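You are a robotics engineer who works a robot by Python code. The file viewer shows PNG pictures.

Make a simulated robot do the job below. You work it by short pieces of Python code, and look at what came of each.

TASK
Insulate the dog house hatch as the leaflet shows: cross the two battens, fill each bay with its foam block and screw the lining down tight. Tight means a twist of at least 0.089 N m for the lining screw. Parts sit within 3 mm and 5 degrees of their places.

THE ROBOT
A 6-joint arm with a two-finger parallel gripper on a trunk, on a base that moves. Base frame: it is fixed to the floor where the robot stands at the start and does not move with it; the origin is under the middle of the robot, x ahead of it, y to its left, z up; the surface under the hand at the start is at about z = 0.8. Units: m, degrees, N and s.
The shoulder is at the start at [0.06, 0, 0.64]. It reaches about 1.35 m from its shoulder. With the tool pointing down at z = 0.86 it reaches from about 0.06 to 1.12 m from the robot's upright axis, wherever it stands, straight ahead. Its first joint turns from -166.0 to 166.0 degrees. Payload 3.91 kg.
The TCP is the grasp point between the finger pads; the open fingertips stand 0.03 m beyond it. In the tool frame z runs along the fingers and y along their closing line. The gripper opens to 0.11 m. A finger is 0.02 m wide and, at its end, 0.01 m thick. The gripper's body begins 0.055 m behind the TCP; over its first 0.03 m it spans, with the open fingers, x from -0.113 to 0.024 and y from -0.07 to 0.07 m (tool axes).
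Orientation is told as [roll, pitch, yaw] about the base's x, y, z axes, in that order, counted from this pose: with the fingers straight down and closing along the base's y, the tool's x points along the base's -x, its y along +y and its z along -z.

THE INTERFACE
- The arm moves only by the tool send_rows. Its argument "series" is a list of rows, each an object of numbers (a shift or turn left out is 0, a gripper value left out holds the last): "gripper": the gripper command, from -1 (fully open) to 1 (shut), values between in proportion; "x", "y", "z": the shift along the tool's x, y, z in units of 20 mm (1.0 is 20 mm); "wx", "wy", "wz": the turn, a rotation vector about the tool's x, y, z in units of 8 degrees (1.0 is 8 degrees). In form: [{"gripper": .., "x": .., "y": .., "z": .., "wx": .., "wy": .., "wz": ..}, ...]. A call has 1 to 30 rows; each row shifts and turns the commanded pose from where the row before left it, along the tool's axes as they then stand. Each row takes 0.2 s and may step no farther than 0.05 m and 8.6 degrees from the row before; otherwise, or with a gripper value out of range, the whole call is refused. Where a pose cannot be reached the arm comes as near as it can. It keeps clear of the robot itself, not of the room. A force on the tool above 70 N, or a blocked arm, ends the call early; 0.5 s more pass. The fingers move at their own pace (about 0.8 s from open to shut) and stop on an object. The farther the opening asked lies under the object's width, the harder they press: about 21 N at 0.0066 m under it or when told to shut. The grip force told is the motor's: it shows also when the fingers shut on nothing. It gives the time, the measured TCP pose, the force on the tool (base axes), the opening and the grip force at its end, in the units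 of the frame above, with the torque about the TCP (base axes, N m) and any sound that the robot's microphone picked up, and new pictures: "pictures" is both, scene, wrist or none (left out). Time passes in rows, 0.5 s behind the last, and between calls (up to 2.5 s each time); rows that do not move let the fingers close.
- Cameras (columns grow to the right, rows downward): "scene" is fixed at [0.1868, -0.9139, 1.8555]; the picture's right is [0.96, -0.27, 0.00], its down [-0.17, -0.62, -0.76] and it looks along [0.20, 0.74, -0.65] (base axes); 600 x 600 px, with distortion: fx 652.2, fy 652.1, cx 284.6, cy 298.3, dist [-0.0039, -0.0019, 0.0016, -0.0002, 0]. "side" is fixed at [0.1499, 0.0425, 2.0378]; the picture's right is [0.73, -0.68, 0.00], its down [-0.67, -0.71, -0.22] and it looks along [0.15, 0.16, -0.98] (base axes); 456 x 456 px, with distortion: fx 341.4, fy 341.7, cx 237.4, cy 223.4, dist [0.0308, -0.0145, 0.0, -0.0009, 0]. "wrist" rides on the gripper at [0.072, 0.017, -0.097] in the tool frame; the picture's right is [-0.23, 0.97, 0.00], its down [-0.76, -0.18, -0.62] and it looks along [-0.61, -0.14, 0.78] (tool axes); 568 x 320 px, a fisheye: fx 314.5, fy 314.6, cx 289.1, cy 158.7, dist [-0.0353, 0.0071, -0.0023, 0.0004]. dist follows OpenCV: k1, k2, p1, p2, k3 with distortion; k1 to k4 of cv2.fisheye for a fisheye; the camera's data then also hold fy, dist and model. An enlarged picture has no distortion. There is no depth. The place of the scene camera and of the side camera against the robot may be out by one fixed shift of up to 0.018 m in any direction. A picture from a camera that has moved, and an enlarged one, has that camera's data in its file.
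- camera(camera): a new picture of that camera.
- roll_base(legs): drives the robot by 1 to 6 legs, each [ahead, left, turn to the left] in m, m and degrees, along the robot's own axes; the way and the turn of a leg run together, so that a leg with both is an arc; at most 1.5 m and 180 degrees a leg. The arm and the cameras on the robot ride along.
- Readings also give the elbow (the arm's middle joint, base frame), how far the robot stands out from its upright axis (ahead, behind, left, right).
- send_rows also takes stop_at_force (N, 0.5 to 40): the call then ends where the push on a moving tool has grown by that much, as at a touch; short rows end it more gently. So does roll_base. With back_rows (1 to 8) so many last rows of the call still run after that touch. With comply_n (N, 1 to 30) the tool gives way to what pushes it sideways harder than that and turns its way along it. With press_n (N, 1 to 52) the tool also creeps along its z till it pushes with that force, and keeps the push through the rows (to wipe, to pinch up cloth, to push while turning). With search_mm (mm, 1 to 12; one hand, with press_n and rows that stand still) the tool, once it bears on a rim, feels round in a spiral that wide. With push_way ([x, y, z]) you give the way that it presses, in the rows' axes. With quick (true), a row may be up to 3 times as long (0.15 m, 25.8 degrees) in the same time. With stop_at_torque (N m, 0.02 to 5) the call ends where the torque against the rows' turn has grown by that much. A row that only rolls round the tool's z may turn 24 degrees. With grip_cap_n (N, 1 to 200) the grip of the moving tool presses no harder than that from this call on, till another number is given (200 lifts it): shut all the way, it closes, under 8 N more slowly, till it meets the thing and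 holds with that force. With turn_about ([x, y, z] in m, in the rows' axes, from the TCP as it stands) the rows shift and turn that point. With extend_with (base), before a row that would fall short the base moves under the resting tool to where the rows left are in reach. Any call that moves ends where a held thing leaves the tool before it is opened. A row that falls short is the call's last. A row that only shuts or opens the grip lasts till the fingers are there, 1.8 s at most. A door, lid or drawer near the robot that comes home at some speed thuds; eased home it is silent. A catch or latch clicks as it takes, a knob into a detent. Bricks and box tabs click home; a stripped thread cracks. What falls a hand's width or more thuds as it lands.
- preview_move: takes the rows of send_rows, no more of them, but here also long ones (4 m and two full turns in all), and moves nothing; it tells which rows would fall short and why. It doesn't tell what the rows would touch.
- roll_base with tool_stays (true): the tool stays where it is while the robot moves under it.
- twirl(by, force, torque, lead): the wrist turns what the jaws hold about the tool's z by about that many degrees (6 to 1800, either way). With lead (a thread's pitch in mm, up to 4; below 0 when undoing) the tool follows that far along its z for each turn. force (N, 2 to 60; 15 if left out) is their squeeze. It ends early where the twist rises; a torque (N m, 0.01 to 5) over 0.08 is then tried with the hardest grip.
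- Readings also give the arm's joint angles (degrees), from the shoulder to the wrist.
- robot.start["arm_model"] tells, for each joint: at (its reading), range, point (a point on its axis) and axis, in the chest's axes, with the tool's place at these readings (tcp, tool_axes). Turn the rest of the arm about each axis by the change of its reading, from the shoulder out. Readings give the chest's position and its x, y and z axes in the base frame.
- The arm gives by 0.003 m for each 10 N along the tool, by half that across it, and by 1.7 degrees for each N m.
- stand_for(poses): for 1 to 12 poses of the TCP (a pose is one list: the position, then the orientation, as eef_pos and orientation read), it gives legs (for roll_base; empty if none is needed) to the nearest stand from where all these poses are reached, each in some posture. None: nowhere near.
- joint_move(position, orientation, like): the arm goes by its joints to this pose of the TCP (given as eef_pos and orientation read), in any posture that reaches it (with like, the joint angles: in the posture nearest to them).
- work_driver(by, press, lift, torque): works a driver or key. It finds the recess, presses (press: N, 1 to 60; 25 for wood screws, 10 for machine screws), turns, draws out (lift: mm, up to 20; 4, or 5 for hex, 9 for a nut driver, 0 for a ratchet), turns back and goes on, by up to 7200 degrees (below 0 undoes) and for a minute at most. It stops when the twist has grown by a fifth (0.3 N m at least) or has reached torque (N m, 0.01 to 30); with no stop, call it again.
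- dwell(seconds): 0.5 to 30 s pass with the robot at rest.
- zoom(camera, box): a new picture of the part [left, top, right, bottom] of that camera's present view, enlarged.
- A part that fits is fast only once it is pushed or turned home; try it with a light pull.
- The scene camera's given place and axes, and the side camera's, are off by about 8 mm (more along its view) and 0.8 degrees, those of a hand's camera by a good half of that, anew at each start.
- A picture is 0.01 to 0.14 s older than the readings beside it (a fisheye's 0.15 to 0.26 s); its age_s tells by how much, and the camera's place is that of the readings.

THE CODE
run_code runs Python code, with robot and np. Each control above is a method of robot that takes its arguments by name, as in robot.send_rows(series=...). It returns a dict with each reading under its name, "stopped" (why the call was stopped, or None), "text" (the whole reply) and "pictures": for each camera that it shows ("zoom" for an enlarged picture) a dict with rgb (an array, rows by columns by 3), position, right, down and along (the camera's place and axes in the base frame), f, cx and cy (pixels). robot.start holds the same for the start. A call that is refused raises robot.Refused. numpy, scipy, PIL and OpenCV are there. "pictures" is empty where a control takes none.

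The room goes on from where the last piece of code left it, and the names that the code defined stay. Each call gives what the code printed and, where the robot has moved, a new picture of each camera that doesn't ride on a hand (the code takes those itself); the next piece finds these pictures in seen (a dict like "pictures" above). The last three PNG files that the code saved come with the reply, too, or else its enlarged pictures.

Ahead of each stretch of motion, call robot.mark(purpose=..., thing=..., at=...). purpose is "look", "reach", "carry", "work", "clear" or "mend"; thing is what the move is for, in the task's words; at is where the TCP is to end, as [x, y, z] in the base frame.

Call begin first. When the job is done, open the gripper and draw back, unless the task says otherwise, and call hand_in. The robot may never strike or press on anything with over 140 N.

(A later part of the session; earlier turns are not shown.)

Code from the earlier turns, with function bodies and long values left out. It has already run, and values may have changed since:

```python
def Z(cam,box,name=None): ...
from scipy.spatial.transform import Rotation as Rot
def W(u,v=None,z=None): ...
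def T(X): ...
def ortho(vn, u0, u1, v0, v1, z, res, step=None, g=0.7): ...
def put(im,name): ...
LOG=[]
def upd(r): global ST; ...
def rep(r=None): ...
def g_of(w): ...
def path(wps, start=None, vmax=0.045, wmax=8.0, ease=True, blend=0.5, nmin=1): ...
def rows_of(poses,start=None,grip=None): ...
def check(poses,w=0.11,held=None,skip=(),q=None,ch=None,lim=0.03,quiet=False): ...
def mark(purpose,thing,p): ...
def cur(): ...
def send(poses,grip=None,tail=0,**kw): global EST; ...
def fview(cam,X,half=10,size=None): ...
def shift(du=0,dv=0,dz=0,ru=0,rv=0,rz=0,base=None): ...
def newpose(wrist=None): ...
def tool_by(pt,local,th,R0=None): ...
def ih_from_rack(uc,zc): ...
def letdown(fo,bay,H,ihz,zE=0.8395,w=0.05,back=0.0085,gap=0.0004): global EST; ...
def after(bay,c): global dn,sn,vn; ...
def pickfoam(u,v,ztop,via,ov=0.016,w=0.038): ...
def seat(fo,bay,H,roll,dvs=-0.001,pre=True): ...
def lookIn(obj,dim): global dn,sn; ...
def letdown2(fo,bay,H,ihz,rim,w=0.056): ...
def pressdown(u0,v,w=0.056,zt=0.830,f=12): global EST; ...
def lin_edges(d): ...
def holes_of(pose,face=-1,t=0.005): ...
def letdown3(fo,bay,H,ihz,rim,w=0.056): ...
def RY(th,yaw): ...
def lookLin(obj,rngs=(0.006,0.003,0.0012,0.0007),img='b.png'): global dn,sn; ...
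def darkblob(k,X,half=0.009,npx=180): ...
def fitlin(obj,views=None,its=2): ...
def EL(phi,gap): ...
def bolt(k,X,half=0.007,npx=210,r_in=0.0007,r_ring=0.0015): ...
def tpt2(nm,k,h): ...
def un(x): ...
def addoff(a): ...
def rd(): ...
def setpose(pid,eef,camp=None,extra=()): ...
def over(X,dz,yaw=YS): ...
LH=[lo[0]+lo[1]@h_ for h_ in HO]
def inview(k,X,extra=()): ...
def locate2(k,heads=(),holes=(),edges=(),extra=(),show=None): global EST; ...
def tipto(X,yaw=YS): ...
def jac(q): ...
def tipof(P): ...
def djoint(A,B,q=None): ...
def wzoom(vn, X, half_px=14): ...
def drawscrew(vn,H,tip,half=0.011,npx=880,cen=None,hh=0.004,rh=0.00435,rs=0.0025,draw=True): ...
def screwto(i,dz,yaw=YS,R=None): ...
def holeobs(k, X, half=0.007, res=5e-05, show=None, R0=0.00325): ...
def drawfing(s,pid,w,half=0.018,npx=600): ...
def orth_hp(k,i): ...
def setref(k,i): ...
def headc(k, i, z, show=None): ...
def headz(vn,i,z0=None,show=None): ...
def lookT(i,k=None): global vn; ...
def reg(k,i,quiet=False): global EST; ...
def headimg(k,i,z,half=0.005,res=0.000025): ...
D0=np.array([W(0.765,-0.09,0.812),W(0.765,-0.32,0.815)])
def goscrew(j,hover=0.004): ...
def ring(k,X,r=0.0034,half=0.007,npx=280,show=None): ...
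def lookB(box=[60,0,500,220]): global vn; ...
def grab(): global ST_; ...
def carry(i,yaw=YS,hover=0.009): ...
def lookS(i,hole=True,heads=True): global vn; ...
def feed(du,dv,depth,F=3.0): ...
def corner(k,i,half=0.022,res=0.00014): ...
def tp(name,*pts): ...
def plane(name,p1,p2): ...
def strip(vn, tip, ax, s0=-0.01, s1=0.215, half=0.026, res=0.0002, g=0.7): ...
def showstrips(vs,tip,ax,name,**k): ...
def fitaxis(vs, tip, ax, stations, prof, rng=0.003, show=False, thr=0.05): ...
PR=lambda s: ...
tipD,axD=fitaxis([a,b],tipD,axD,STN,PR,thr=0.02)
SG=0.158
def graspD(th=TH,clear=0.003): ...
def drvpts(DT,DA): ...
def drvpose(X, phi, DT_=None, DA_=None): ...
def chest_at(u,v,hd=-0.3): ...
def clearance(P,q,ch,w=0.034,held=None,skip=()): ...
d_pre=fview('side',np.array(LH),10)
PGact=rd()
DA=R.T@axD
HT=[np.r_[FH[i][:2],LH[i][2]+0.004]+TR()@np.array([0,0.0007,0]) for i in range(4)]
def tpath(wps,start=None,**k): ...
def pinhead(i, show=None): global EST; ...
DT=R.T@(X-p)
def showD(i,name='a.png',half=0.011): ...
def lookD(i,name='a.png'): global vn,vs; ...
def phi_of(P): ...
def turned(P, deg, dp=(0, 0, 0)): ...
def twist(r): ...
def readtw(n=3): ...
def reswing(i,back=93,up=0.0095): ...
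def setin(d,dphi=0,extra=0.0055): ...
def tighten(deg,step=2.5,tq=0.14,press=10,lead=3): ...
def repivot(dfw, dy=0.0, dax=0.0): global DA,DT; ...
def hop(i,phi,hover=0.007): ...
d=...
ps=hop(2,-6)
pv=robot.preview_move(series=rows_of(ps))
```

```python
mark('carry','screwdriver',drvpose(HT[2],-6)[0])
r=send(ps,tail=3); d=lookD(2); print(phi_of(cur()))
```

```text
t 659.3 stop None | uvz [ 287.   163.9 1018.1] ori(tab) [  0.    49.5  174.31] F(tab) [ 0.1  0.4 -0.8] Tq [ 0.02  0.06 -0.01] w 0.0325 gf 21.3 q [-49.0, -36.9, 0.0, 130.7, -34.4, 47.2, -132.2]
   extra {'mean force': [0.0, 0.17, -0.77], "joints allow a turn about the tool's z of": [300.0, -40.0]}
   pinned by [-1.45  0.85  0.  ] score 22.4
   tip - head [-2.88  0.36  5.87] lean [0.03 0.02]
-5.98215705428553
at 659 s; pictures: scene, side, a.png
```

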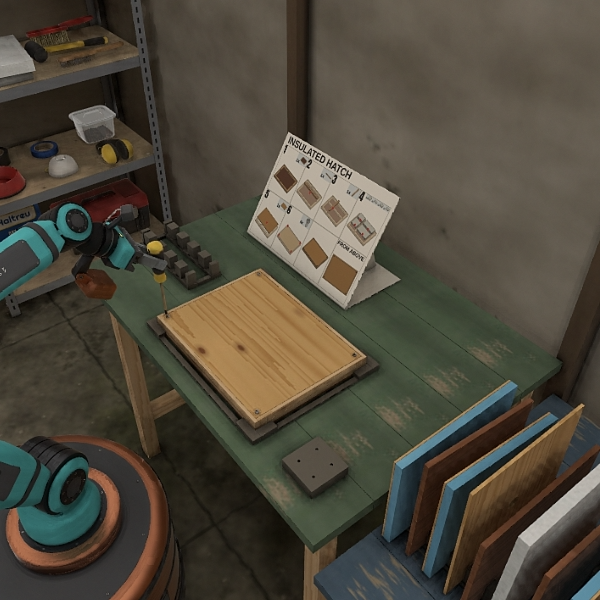

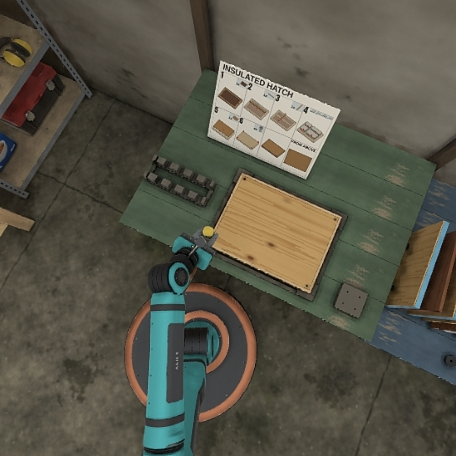

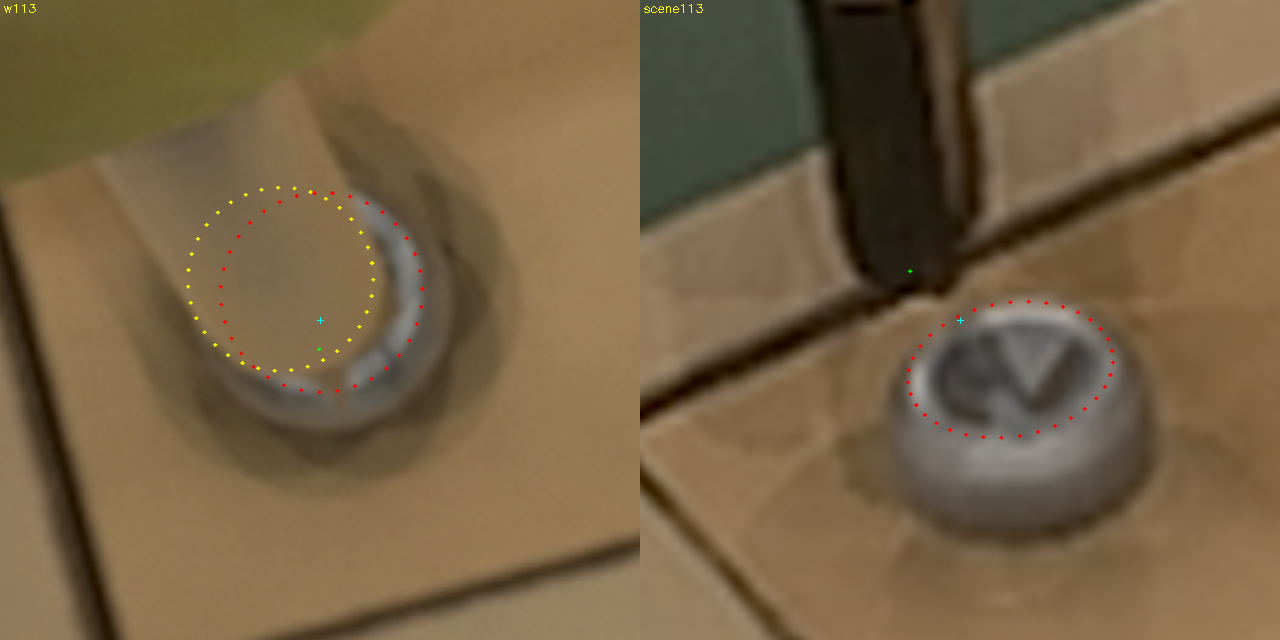

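```python
mark('work','lining screw',drvpose(HT[2]-[0,0,0.003],-58)[0])
d=d-np.array([0,0.0002,0.001])
r=setin(d,0); d=lookD(2,'b.png')
if abs(d[0])<0.0012 and abs(d[1])<0.0012 and d[2]<-0.0012:
    r=tighten(63,step=2.35,tq=0.18); d=lookD(2)
```

```text
t 662.1 stop stopped in row 11: the force on the tool changed by as much as was asked; the commanded pose now lies on the row's line, as far along as the tool got | uvz [ 289.5  164.9 1009.5] ori(tab) [  0.3   49.4  174.51] F(tab) [-0.3  0.  -1.4] Tq [-0.1   0.05  0.02] w 0.0325 gf 20.9 q [-48.8, -36.5, 0.0, 131.4, -35.0, 46.4, -131.6]
   extra {"joints allow a turn about the tool's z of": [300.0, -40.0], 'stopped in row 11': "the force on the tool changed by as much as was asked; the commanded pose now lies on the row's line, as far along as the tool got"}
   pinned by [-0.3  -0.15  0.  ] score 28.2
   tip - head [ 0.33  0.31 -2.23] lean [-0.11 -0.16]
t 669.3 stop stopped in row 26: the torque grew by the amount asked; the commanded pose is now the measured one | uvz [ 294.4  176.  1009.4] ori(tab) [  0.2   49.6  123.91] F(tab) [ 0.2 -0.2  0.1] Tq [-0.02  0.01  0.04] w 0.0325 gf 21.0 q [-61.1, -22.3, 0.0, 123.7, -49.4, 86.9, -77.8]
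   extra {"joints allow a turn about the tool's z of": [250.0, -90.0], 'stopped in row 26': 'the torque grew by the amount asked; the commanded pose is now the measured one'}
   turned 50.4 phi -56.4 twist about the bit 0.038
   pinned by [-0.25  0.6   0.  ] score 26.7
   tip - head [-0.13  0.61 -2.59] lean [ 0.08 -0.08]
at 669 s; pictures: scene, side, b.png, a.png
```

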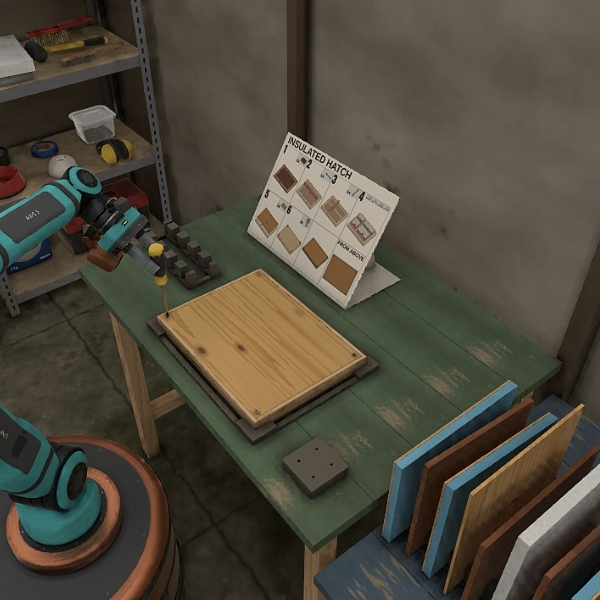

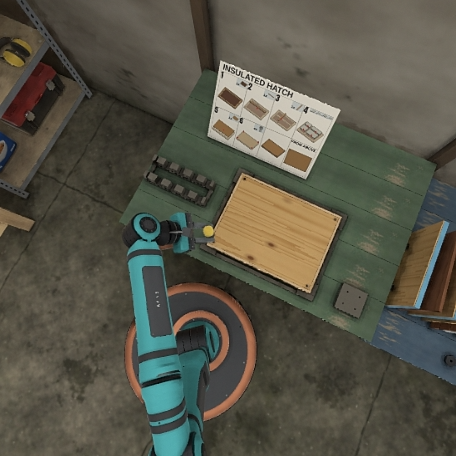

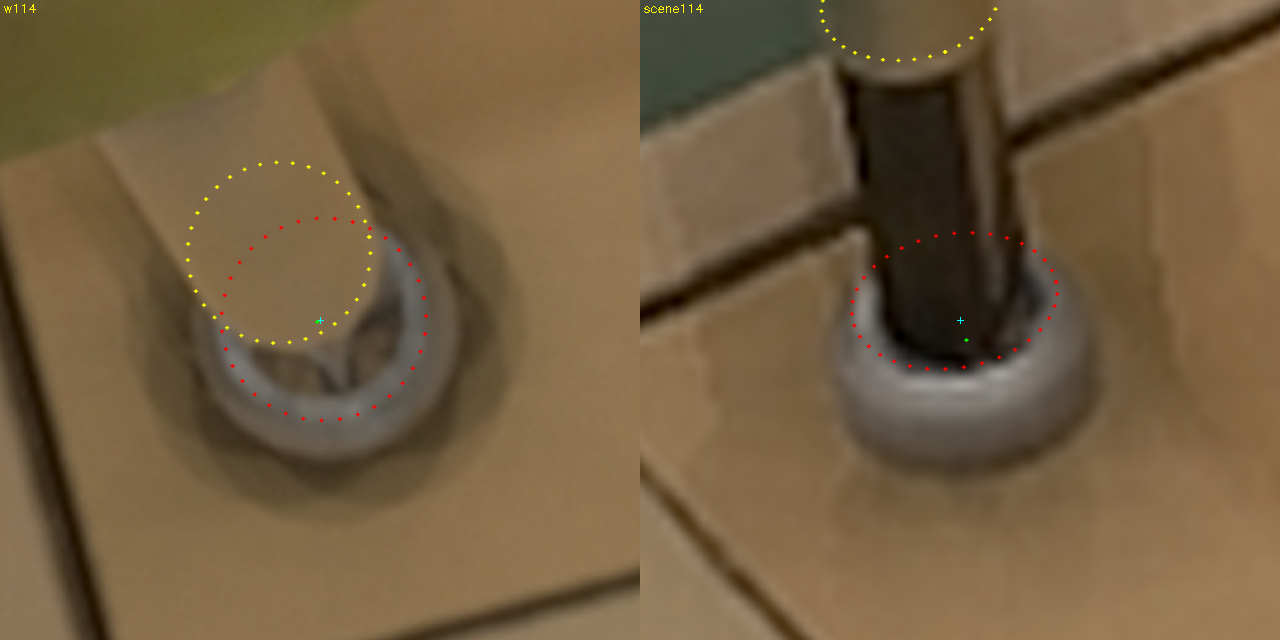

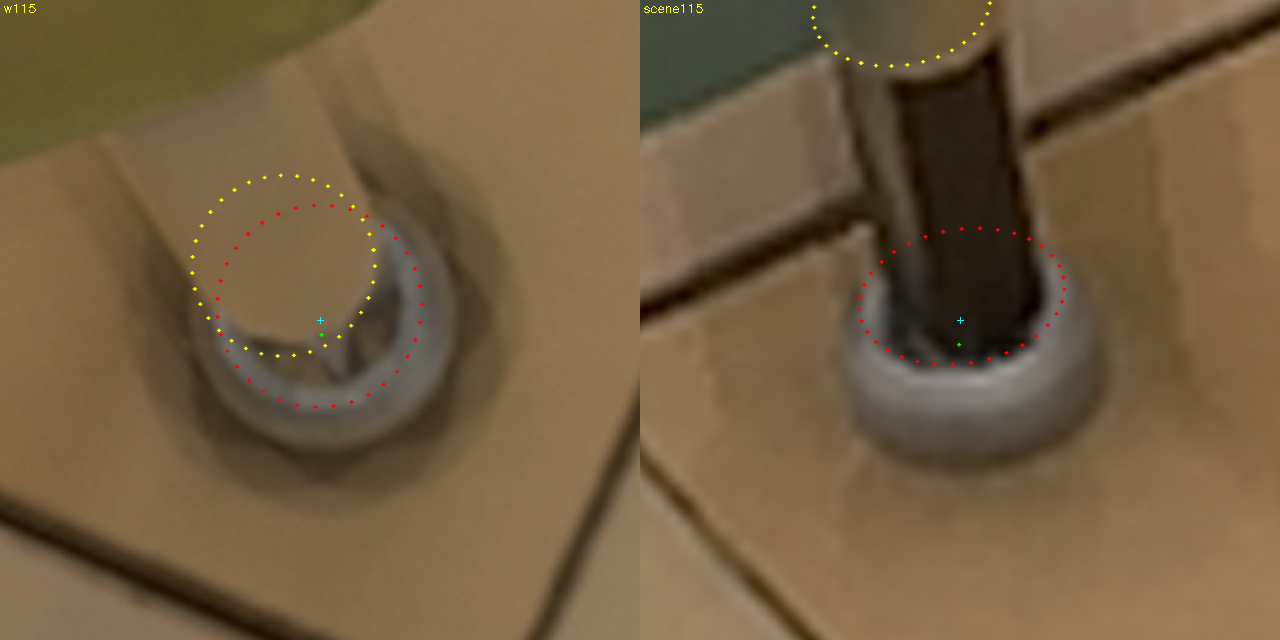

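```python
repivot(0.0006,0.0001,0.0)
ps=hop(0,-8)
pv=robot.preview_move(series=rows_of(ps)); print(pv['text'][:300])
if 'every row' in pv['text']:
    mark('carry','screwdriver',drvpose(HT[0],-8)[0])
    r=send(ps,tail=3); d=lookD(0); print(phi_of(cur()))
```

```text
14 rows; q end [ -35.  -10.    0.  113.  -30.   33. -140.] min [ -61.  -22.    0.  113.  -50.   33. -140.] max [-35. -10.   0. 123. -30.  88. -77.] maxstep 9.0
  near: {'held-table': (38, 0), 'held-frame': (3, 0), 'held-jig': (25, 0)}
13 rows; q end [-45.   4.   0. 100. -50.  82. -79.] min [ -45.  -10.    0.  100.  -51.   33. -139.] max [-35.   4.   0. 114. -31.  82. -79.] maxstep 9.0
  near: {}
every row is in reach
t 673.3 stop None | uvz [ 552.3  166.8 1018.4] ori(tab) [  0.1   49.   172.11] F(tab) [ 0.6 -0.6 -1.4] Tq [ 0.01  0.04 -0.01] w 0.0325 gf 21.6 q [-35.2, -10.4, 0.0, 113.2, -30.0, 33.8, -140.1]
   extra {'mean force': [0.32, -0.07, -0.56], "joints allow a turn about the tool's z of": [310.0, -30.0]}
   pinned by [-1.7 -0.8  0. ] score 33.3
   tip - head [-0.39  1.25  6.74] lean [-0.21  0.01]
-8.181611984812825
at 673 s; pictures: scene, side, a.png
```

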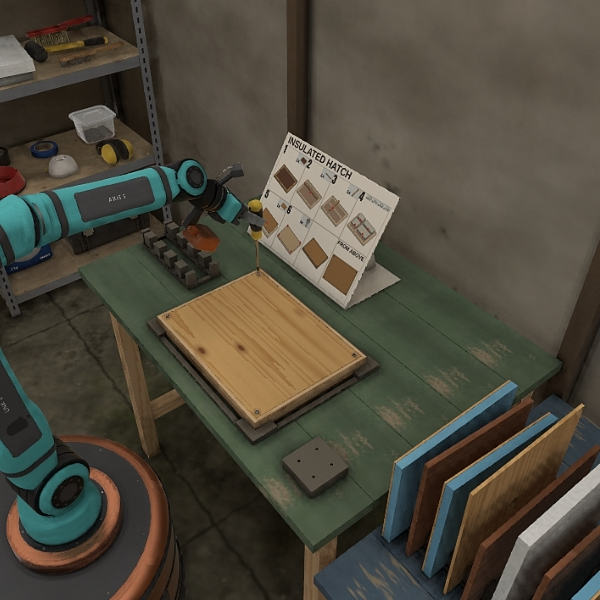

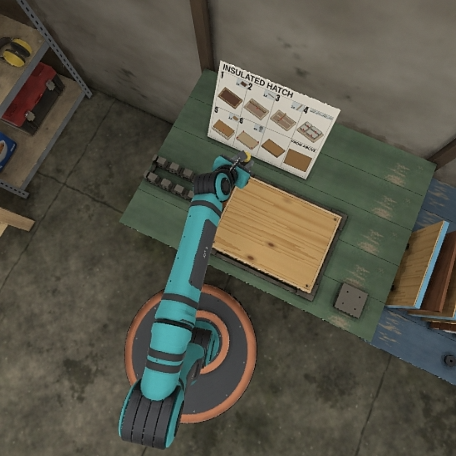

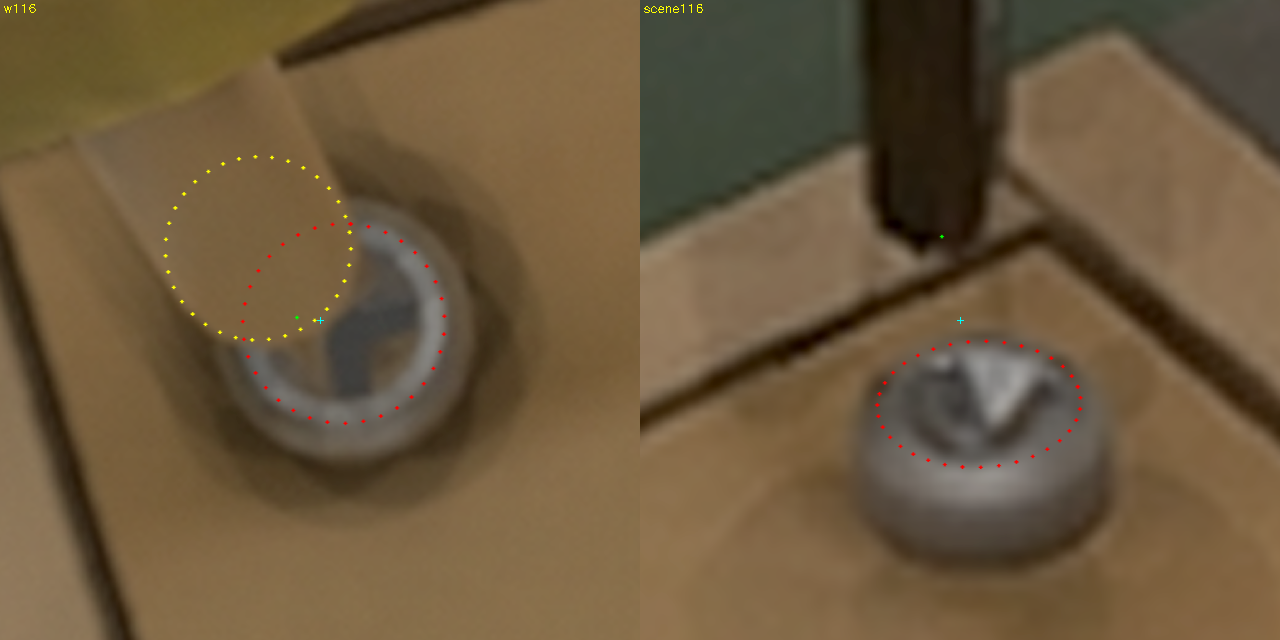

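```python
mark('work','lining screw',drvpose(HT[0]-[0,0,0.003],-58)[0])
d=d-np.array([0,0.0001,0.0008])
r=setin(d,0); d=lookD(0,'b.png')
if abs(d[0])<0.0012 and abs(d[1])<0.0012 and d[2]<-0.0012:
    r=tighten(63,step=2.35,tq=0.18); d=lookD(0)
```

```text
t 675.9 stop stopped in row 10: the force on the tool changed by as much as was asked; the commanded pose now lies on the row's line, as far along as the tool got | uvz [ 551.8  163.6 1011.2] ori(tab) [ -0.3   49.3  172.01] F(tab) [ 0.6  0.3 -0.5] Tq [ 0.05 -0.03  0.  ] w 0.0325 gf 20.6 q [-34.9, -10.5, 0.0, 114.2, -30.4, 32.5, -139.5]
   extra {"joints allow a turn about the tool's z of": [310.0, -30.0], 'stopped in row 10': "the force on the tool changed by as much as was asked; the commanded pose now lies on the row's line, as far along as the tool got"}
   pinned by [-1.45 -0.1   0.  ] score 24.6
   tip - head [ 0.   -0.2  -1.12] lean [0.07 0.18]
at 676 s; pictures: scene, side, b.png
```

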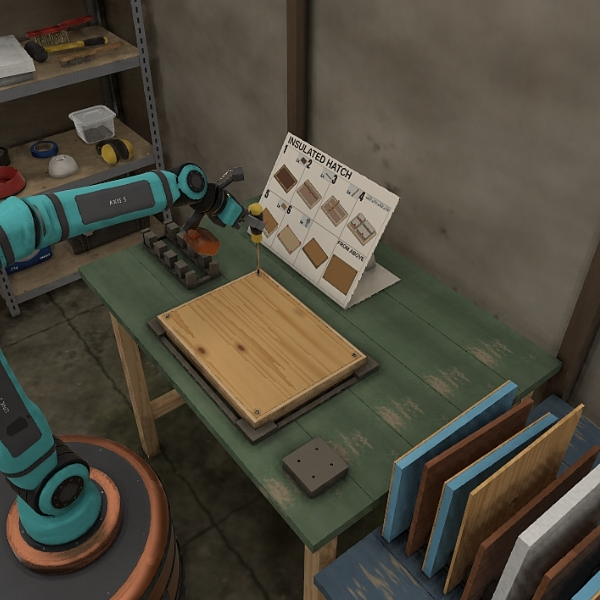

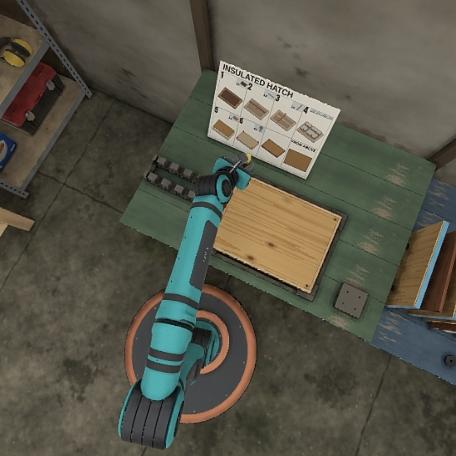

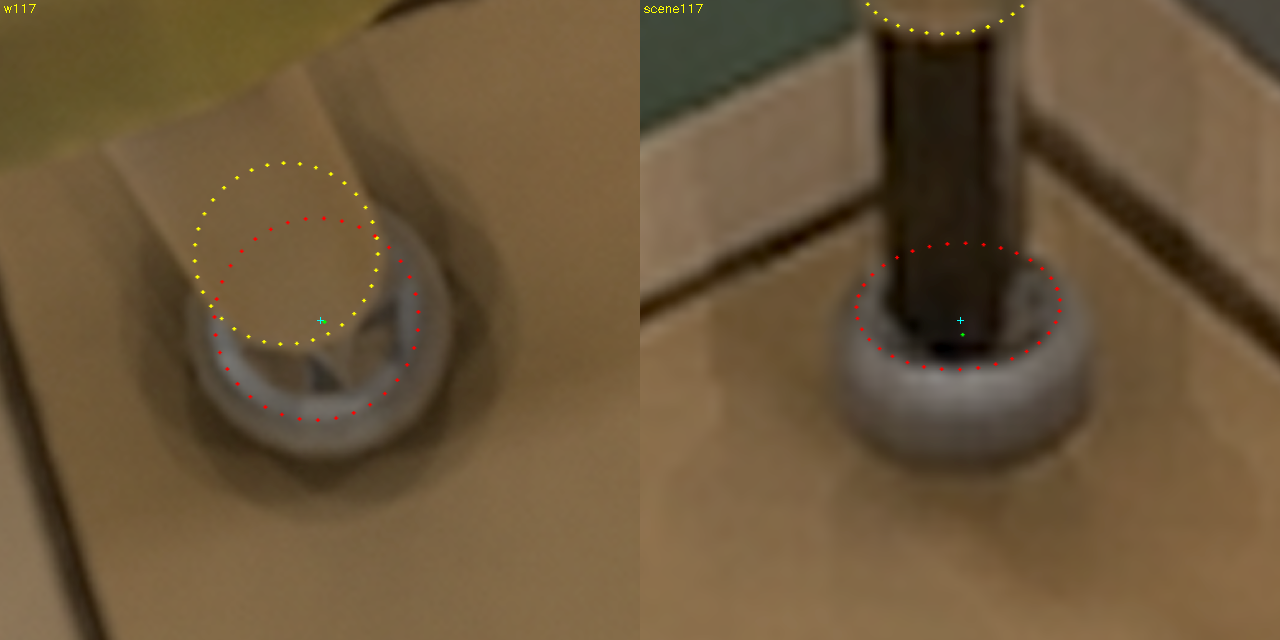

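```python
r=tighten(63,step=2.35,tq=0.18); d=lookD(0)
```

```text
t 682.1 stop stopped in row 23: the torque grew by the amount asked; the commanded pose is now the measured one | uvz [ 554.8  174.6 1009.4] ori(tab) [ -0.3   49.2  129.51] F(tab) [-1.2 -0.2  4.2] Tq [0.09 0.03 0.01] w 0.0327 gf 21.0 q [-44.1, -1.8, 0.0, 105.9, -51.4, 67.6, -90.0]
   extra {"joints allow a turn about the tool's z of": [260.0, -80.0], 'stopped in row 23': 'the torque grew by the amount asked; the commanded pose is now the measured one'}
   turned 42.5 phi -50.2 twist about the bit 0.025
   pinned by [-0.7 -0.8  0. ] score 26.2
   tip - head [-1.01 -0.39 -3.41] lean [0.11 0.24]
at 682 s; pictures: scene, side, a.png
```

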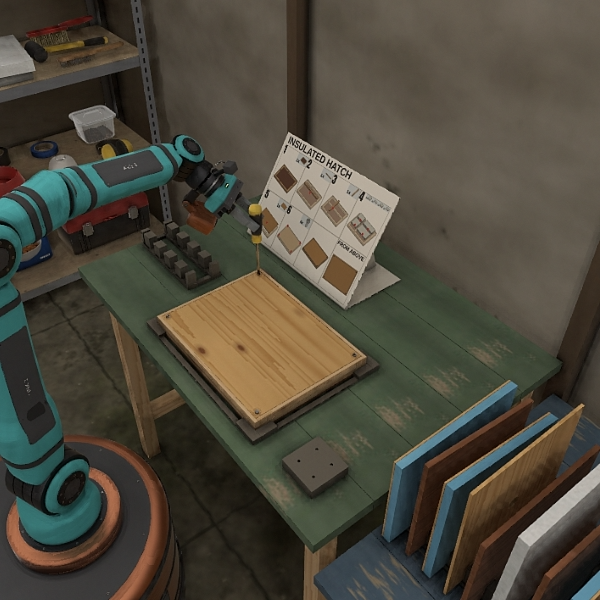

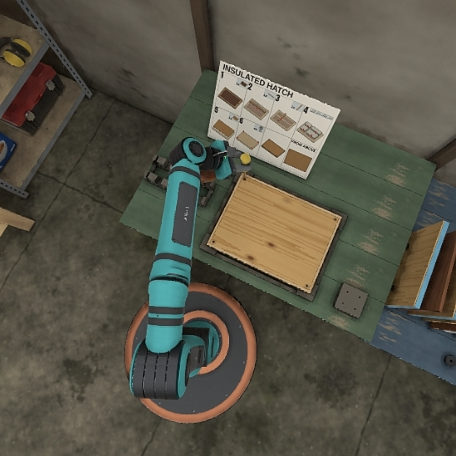

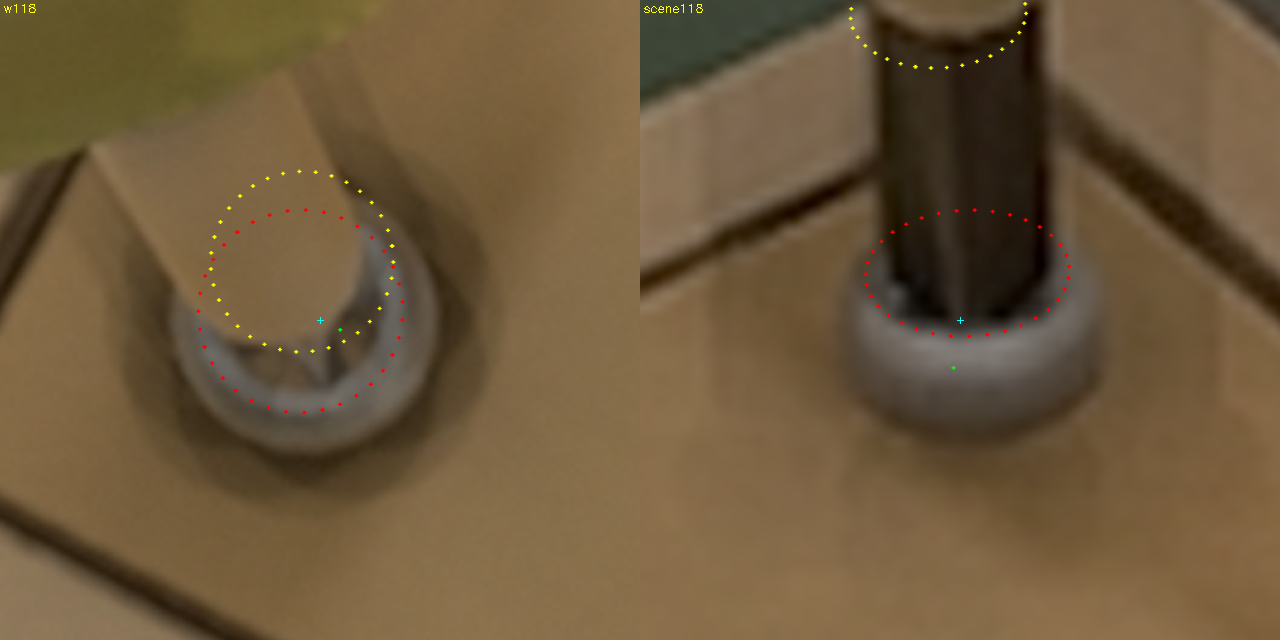

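```python
r=tighten(10,step=2.0,tq=0.18); d=lookD(0)
```

```text
t 684.3 stop stopped in row 7: the torque grew by the amount asked; the commanded pose is now the measured one | uvz [ 556.2  175.1 1009.9] ori(tab) [ -0.4   49.3  123.61] F(tab) [ 0.4 -0.1 -1.3] Tq [-0.01 -0.04  0.03] w 0.0327 gf 21.1 q [-44.7, -0.3, 0.0, 104.3, -51.4, 72.4, -85.9]
   extra {"joints allow a turn about the tool's z of": [250.0, -80.0], 'stopped in row 7': 'the torque grew by the amount asked; the commanded pose is now the measured one'}
   turned 5.8 phi -56.0 twist about the bit 0.027
   pinned by [-1.    0.05  0.  ] score 26.1
   tip - head [-0.75 -0.1  -2.67] lean [0.28 0.16]
at 684 s; pictures: scene, side, a.png
```

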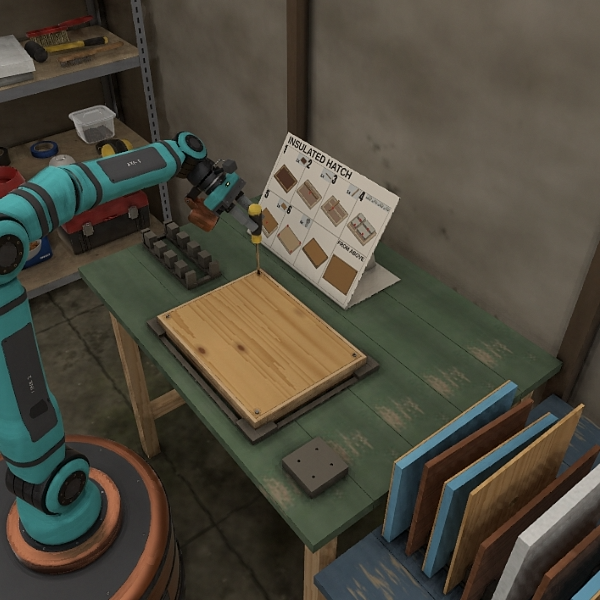

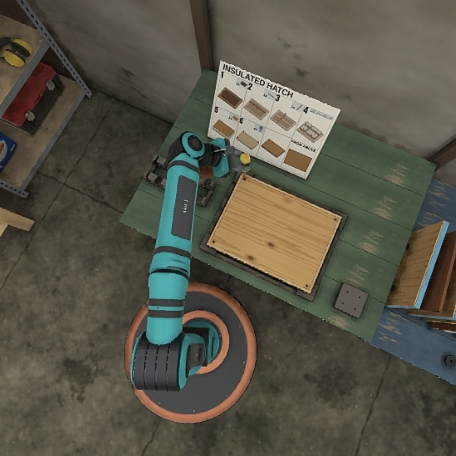

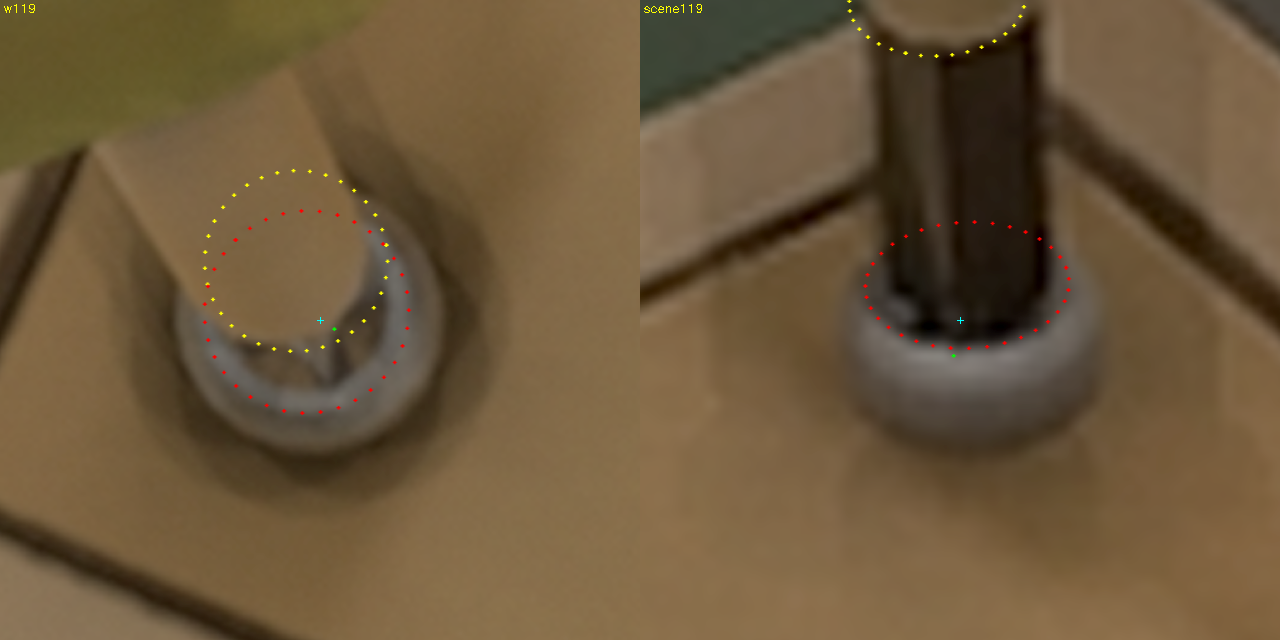

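```python
repivot(0.0002,-0.0007,0.0)
y0=PGact[1][:,1]; y0=y0-axD*(y0@axD); y0/=np.linalg.norm(y0); y1=np.array([0,1.,0]); y1=y1-DA*(y1@DA); y1/=np.linalg.norm(y1)
Rb=np.c_[axD,y0,np.cross(axD,y0)]@np.c_[DA,y1,np.cross(DA,y1)].T; PB=(tipD-Rb@DT,Rb)
print(np.round(T(PB[0])*1e3,1),np.round(T(PGact[0])*1e3,1),np.degrees(Rot.from_matrix(Rb.T@PGact[1]).magnitude()))
A=cur(); P1=turned(A,0,(0,0,0.006)); P2=turned(A,0,(0,0,0.04)); P3=drvpose(W(0.60,-0.05,0.89),-80)
P4=(PB[0]+[0,0,0.07],Rb); P5=(PB[0]+[0,0,0.012],Rb)
ps=[turned(A,0,(0,0,0.002)),P1]+tpath([P2,P3,P4,P5],start=P1,vmax=0.026,wmax=7.5,blend=[0.7,0.5,0.7])
q=check(ps,0.033,held=drvpts(DT,DA),skip=('driver',),lim=0.07)
print([np.round(T(p+R@DT)*1e3).tolist() for p,R in ps]); print(max(np.linalg.norm(ps[i+1][0]-ps[i][0]) for i in range(len(ps)-1)))
pv=robot.preview_move(series=rows_of(ps)[:30]); print(pv['text'][:300])
```

```text
[ 768.4 -275.6  829.8] [ 767.7 -273.4  829.9] 0.674619449893117
25 rows; q end [   8.   41.    0.   59.   32.  100. -122.] min [ -45.   -0.    0.   56.  -51.   73. -122.] max [  8.  41.   0. 104.  32. 103. -86.] maxstep 8.0
  near: {'held-table': (10, 24), 'held-frame': (3, 0), 'held-jig': (25, 0), 'held-leaflet': (38, 17), 'cam-panels': (63, 23), 'fing-table': (14, 24), 'held-leafbase': (57, 24), 'L5-panels': (57, 24), 'cam-table': (55, 24), 'L3-panels': (65, 24)}
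[[566.0, 162.0, 836.0], [566.0, 162.0, 840.0], [566.0, 162.0, 853.0], [568.0, 150.0, 873.0], [571.0, 126.0, 877.0], [575.0, 102.0, 879.0], [579.0, 77.0, 880.0], [583.0, 52.0, 882.0], [588.0, 28.0, 884.0], [595.0, 4.0, 885.0], [605.0, -19.0, 886.0], [618.0, -40.0, 887.0], [633.0, -55.0, 886.0], [647.0, -65.0, 885.0], [660.0, -70.0, 884.0], [674.0, -74.0, 882.0], [687.0, -79.0, 881.0], [700.0, -83.0, 880.0], [714.0, -87.0, 878.0], [727.0, -92.0, 877.0], [740.0, -96.0, 875.0], [754.0, -101.0, 867.0], [760.0, -103.0, 843.0], [761.0, -103.0, 824.0], [761.0, -103.0, 815.0]]
0.040811435461953614
every row is in reach
at 684 s; pictures: scene, side
```

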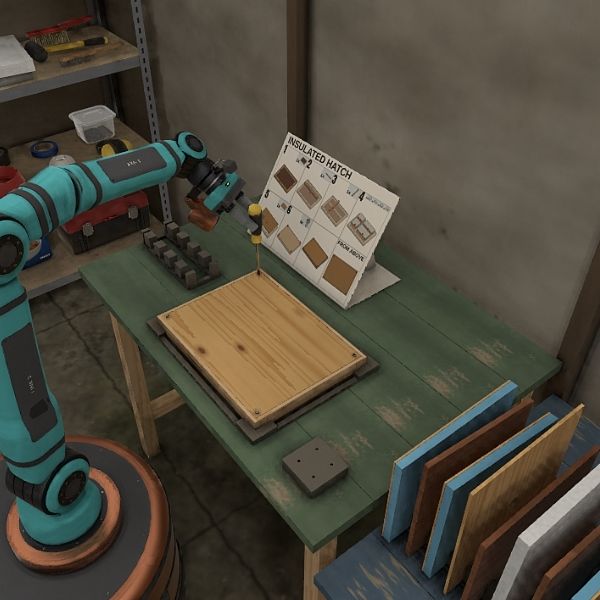

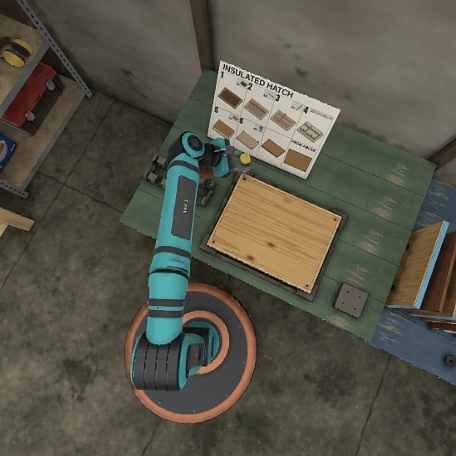

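```python
mark('carry','screwdriver',PB[0])
r=send(ps,tail=1)
newpose(); s2=fview('scene',np.array(LH),16); d2=fview('side',np.array(LH),10)
def headpic(k,i,half=0.008,res=0.00005):
    t=T(HT[i]); return ortho(k,t[0]-half,t[0]+half,t[1]-half,t[1]+half,t[2],res)[:310,:310]
put(np.vstack([np.hstack([headpic(k,i) for i in range(4)]) for k in (d_pre,d2,s2)]),'a.png')
```

```text
t 690.5 stop None | uvz [ 771.7 -274.2  842.8] ori(tab) [ -0.3  -37.2   93.11] F(tab) [ 0.4  0.4 -1.6] Tq [-0.05 -0.02  0.01] w 0.0327 gf 21.1 q [7.4, 40.7, 0.0, 58.9, 31.4, 100.3, -122.2]
   extra {"joints allow a turn about the tool's z of": [290.0, -50.0]}
at 690 s; pictures: scene, side, a.png
```

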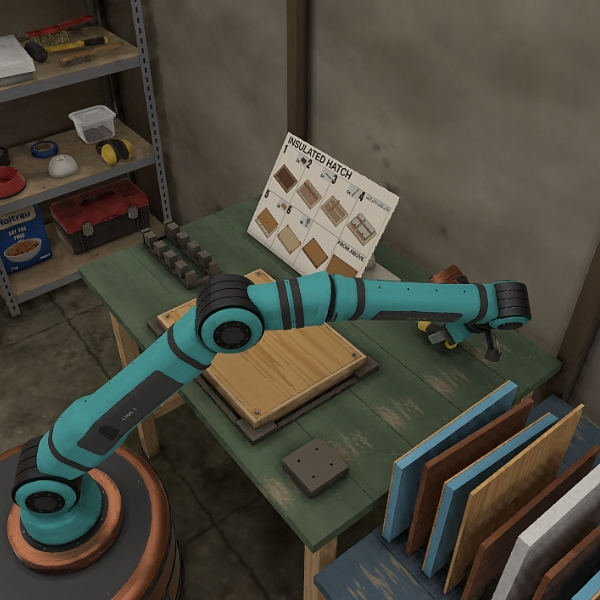

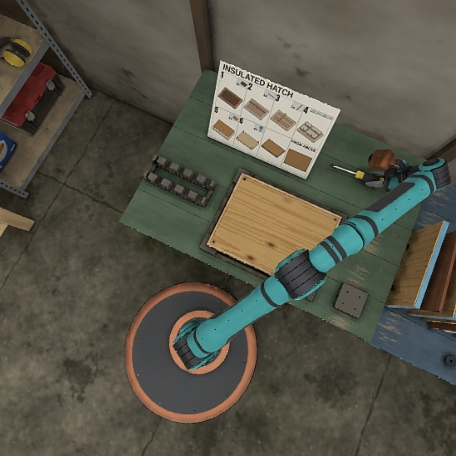

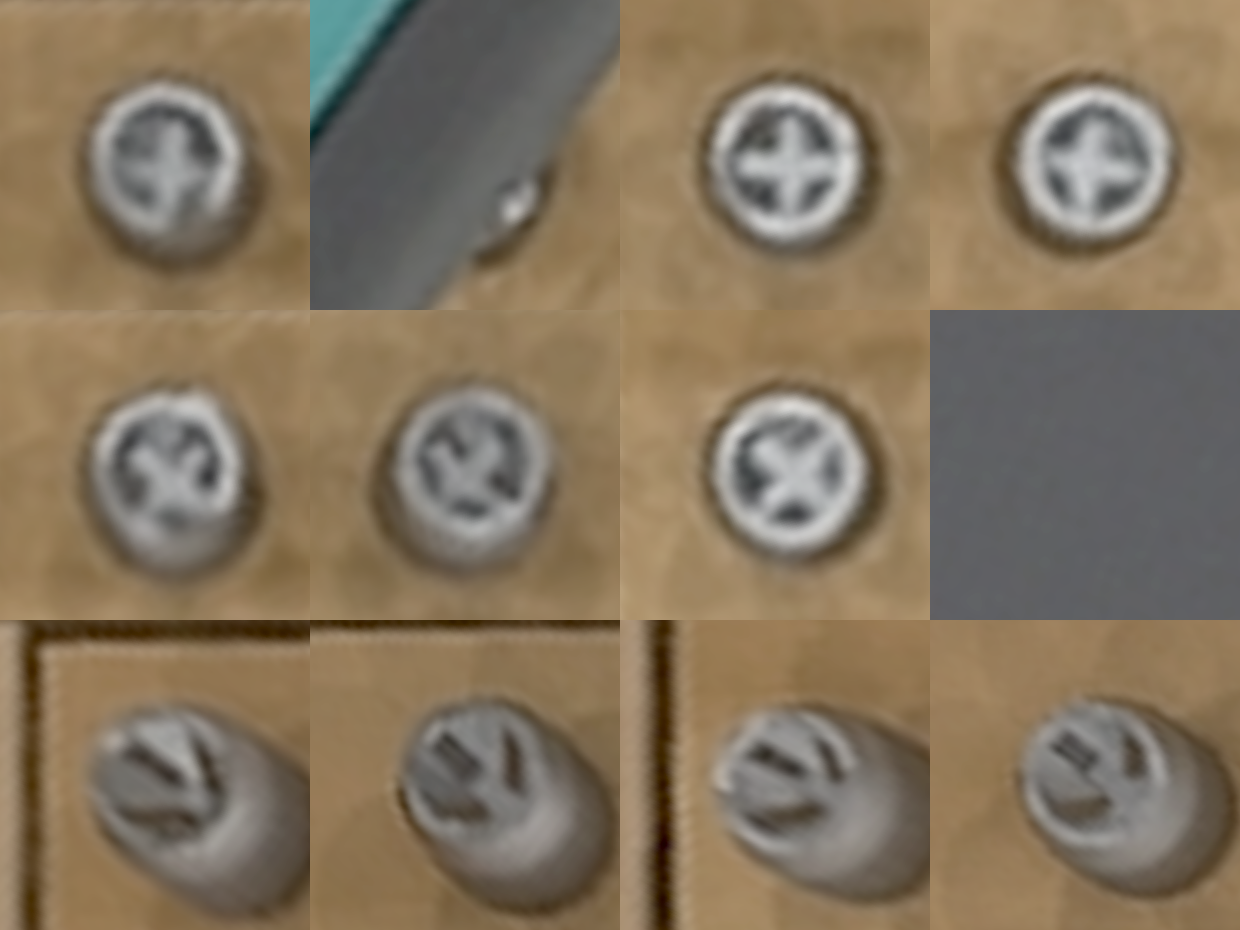

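```python
A=cur(); Pa=(PB[0]+[0,0,0.004],Rb); Pb=(PB[0]-[0,0,0.003],Rb)
ps=path([Pa],vmax=0.003,ease=False)+path([Pb],start=Pa,vmax=0.001,ease=False)
r=send(ps,stop_at_force=2.5)
newpose(); b=fview('side',D0,10,size=76); showstrips([b],tipD,axD,'a.png')
```

```text
t 693.2 stop stopped in row 10: the force on the tool changed by as much as was asked; the commanded pose now lies on the row's line, as far along as the tool got | uvz [ 769.8 -275.8  831. ] ori(tab) [ -0.3  -37.4   93.31] F(tab) [-0.1 -0.6  0.1] Tq [-0.07  0.01  0.03] w 0.0327 gf 20.8 q [7.6, 40.5, 0.0, 60.6, 31.5, 99.2, -123.1]
   extra {"joints allow a turn about the tool's z of": [290.0, -50.0], 'stopped in row 10': "the force on the tool changed by as much as was asked; the commanded pose now lies on the row's line, as far along as the tool got"}
at 693 s; pictures: scene, side, a.png
```

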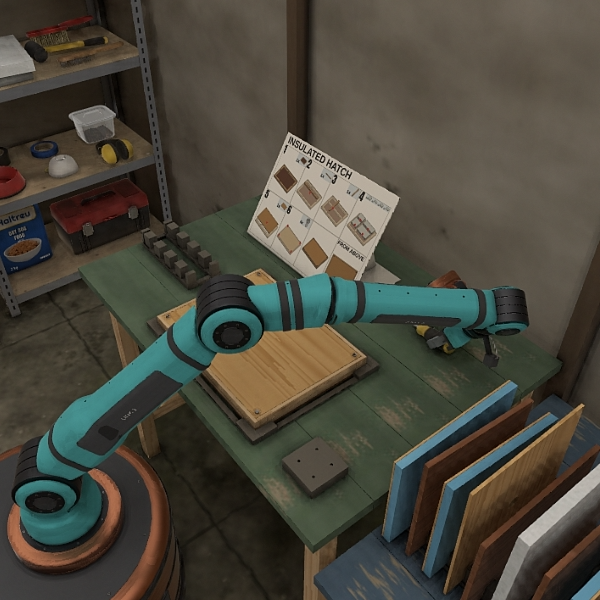

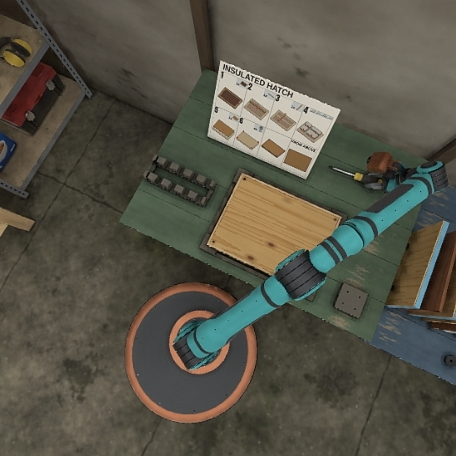

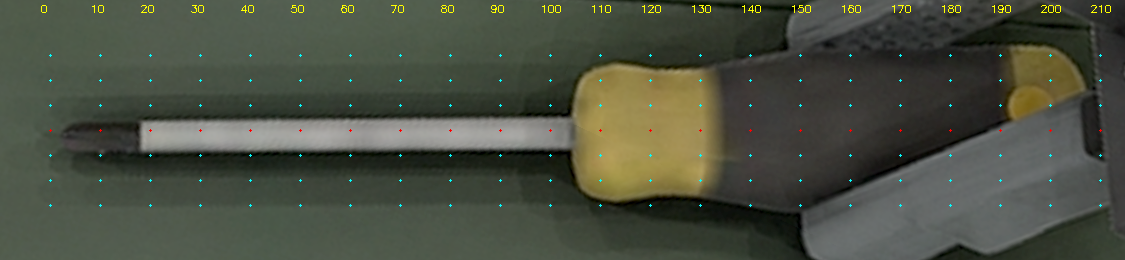

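```python
A=cur(); P1=shift(dz=0.07); P2=shift(du=-0.10,dv=0.0,dz=0.24)
ps=path([P1,P2],vmax=0.03,blend=0.6)
q=check(ps,0.065,skip=('driver',),lim=0.08)
mark('clear','screwdriver',P2[0])
r=upd(robot.send_rows(series=[{'gripper':g_of(0.065)}])); rep(r)
r=send(ps,grip=[None,None,None]+[-1.0]*(len(ps)-3),tail=1)
newpose(); s3=fview('scene',np.array(LH),22); d3=fview('side',np.array(LH),16); fview('scene',D0,14,size=100); fview('side',D0,10,size=76)
put(np.vstack([np.hstack([corner(k,i) for i in range(4)]) for k in (s3,d3)]),'a.png')
showstrips([s3,d3],tipD,axD,'b.png')
Z('scene',[130,230,470,510],'c.png')
print([ (l.get('time'),k,l[k]) for l in LOG for k in l if 'sound' in k.lower() or 'heard' in k.lower()])
```

```text
11 rows; q end [  11.   31.    0.   52.   34.  116. -116.] min [   7.   31.    0.   52.   31.  100. -122.] max [  11.   41.    0.   59.   34.  116. -116.] maxstep 2.0
  near: {'body-table': (74, 0), 'cam-table': (57, 0), 'cam-panels': (62, 0), 'fing-table': (16, 0), 'L3-panels': (65, 0), 'L5-panels': (57, 0)}
t 693.9 stop None | uvz [ 769.9 -275.3  830.9] ori(tab) [ -0.2  -37.5   93.21] F(tab) [0.7 0.2 0.1] Tq [0.04 0.01 0.01] w 0.0645 gf 0.1 q [7.5, 40.6, 0.0, 60.5, 31.5, 99.2, -123.0]
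   extra {'mean force': [-0.21, -0.03, -0.22], "joints allow a turn about the tool's z of": [290.0, -50.0]}
t 696.5 stop None | uvz [ 673.3 -274.7 1060.5] ori(tab) [ -0.7  -37.3   93.41] F(tab) [-0.3 -0.5  0.2] Tq [-0.01 -0.05  0.05] w 0.1098 gf 0.1 q [10.6, 30.8, 0.0, 53.1, 33.3, 115.0, -116.3]
   extra {'out of reach, approached as far as the arm can': 'row 11 (row 11: joint 5 at its end (1 is at the shoulder); short by 0.01 m and 0.0 degrees)', "joints allow a turn about the tool's z of": [250.0, -10.0]}
[]
at 697 s; pictures: scene, side, a.png, b.png, c.png
```

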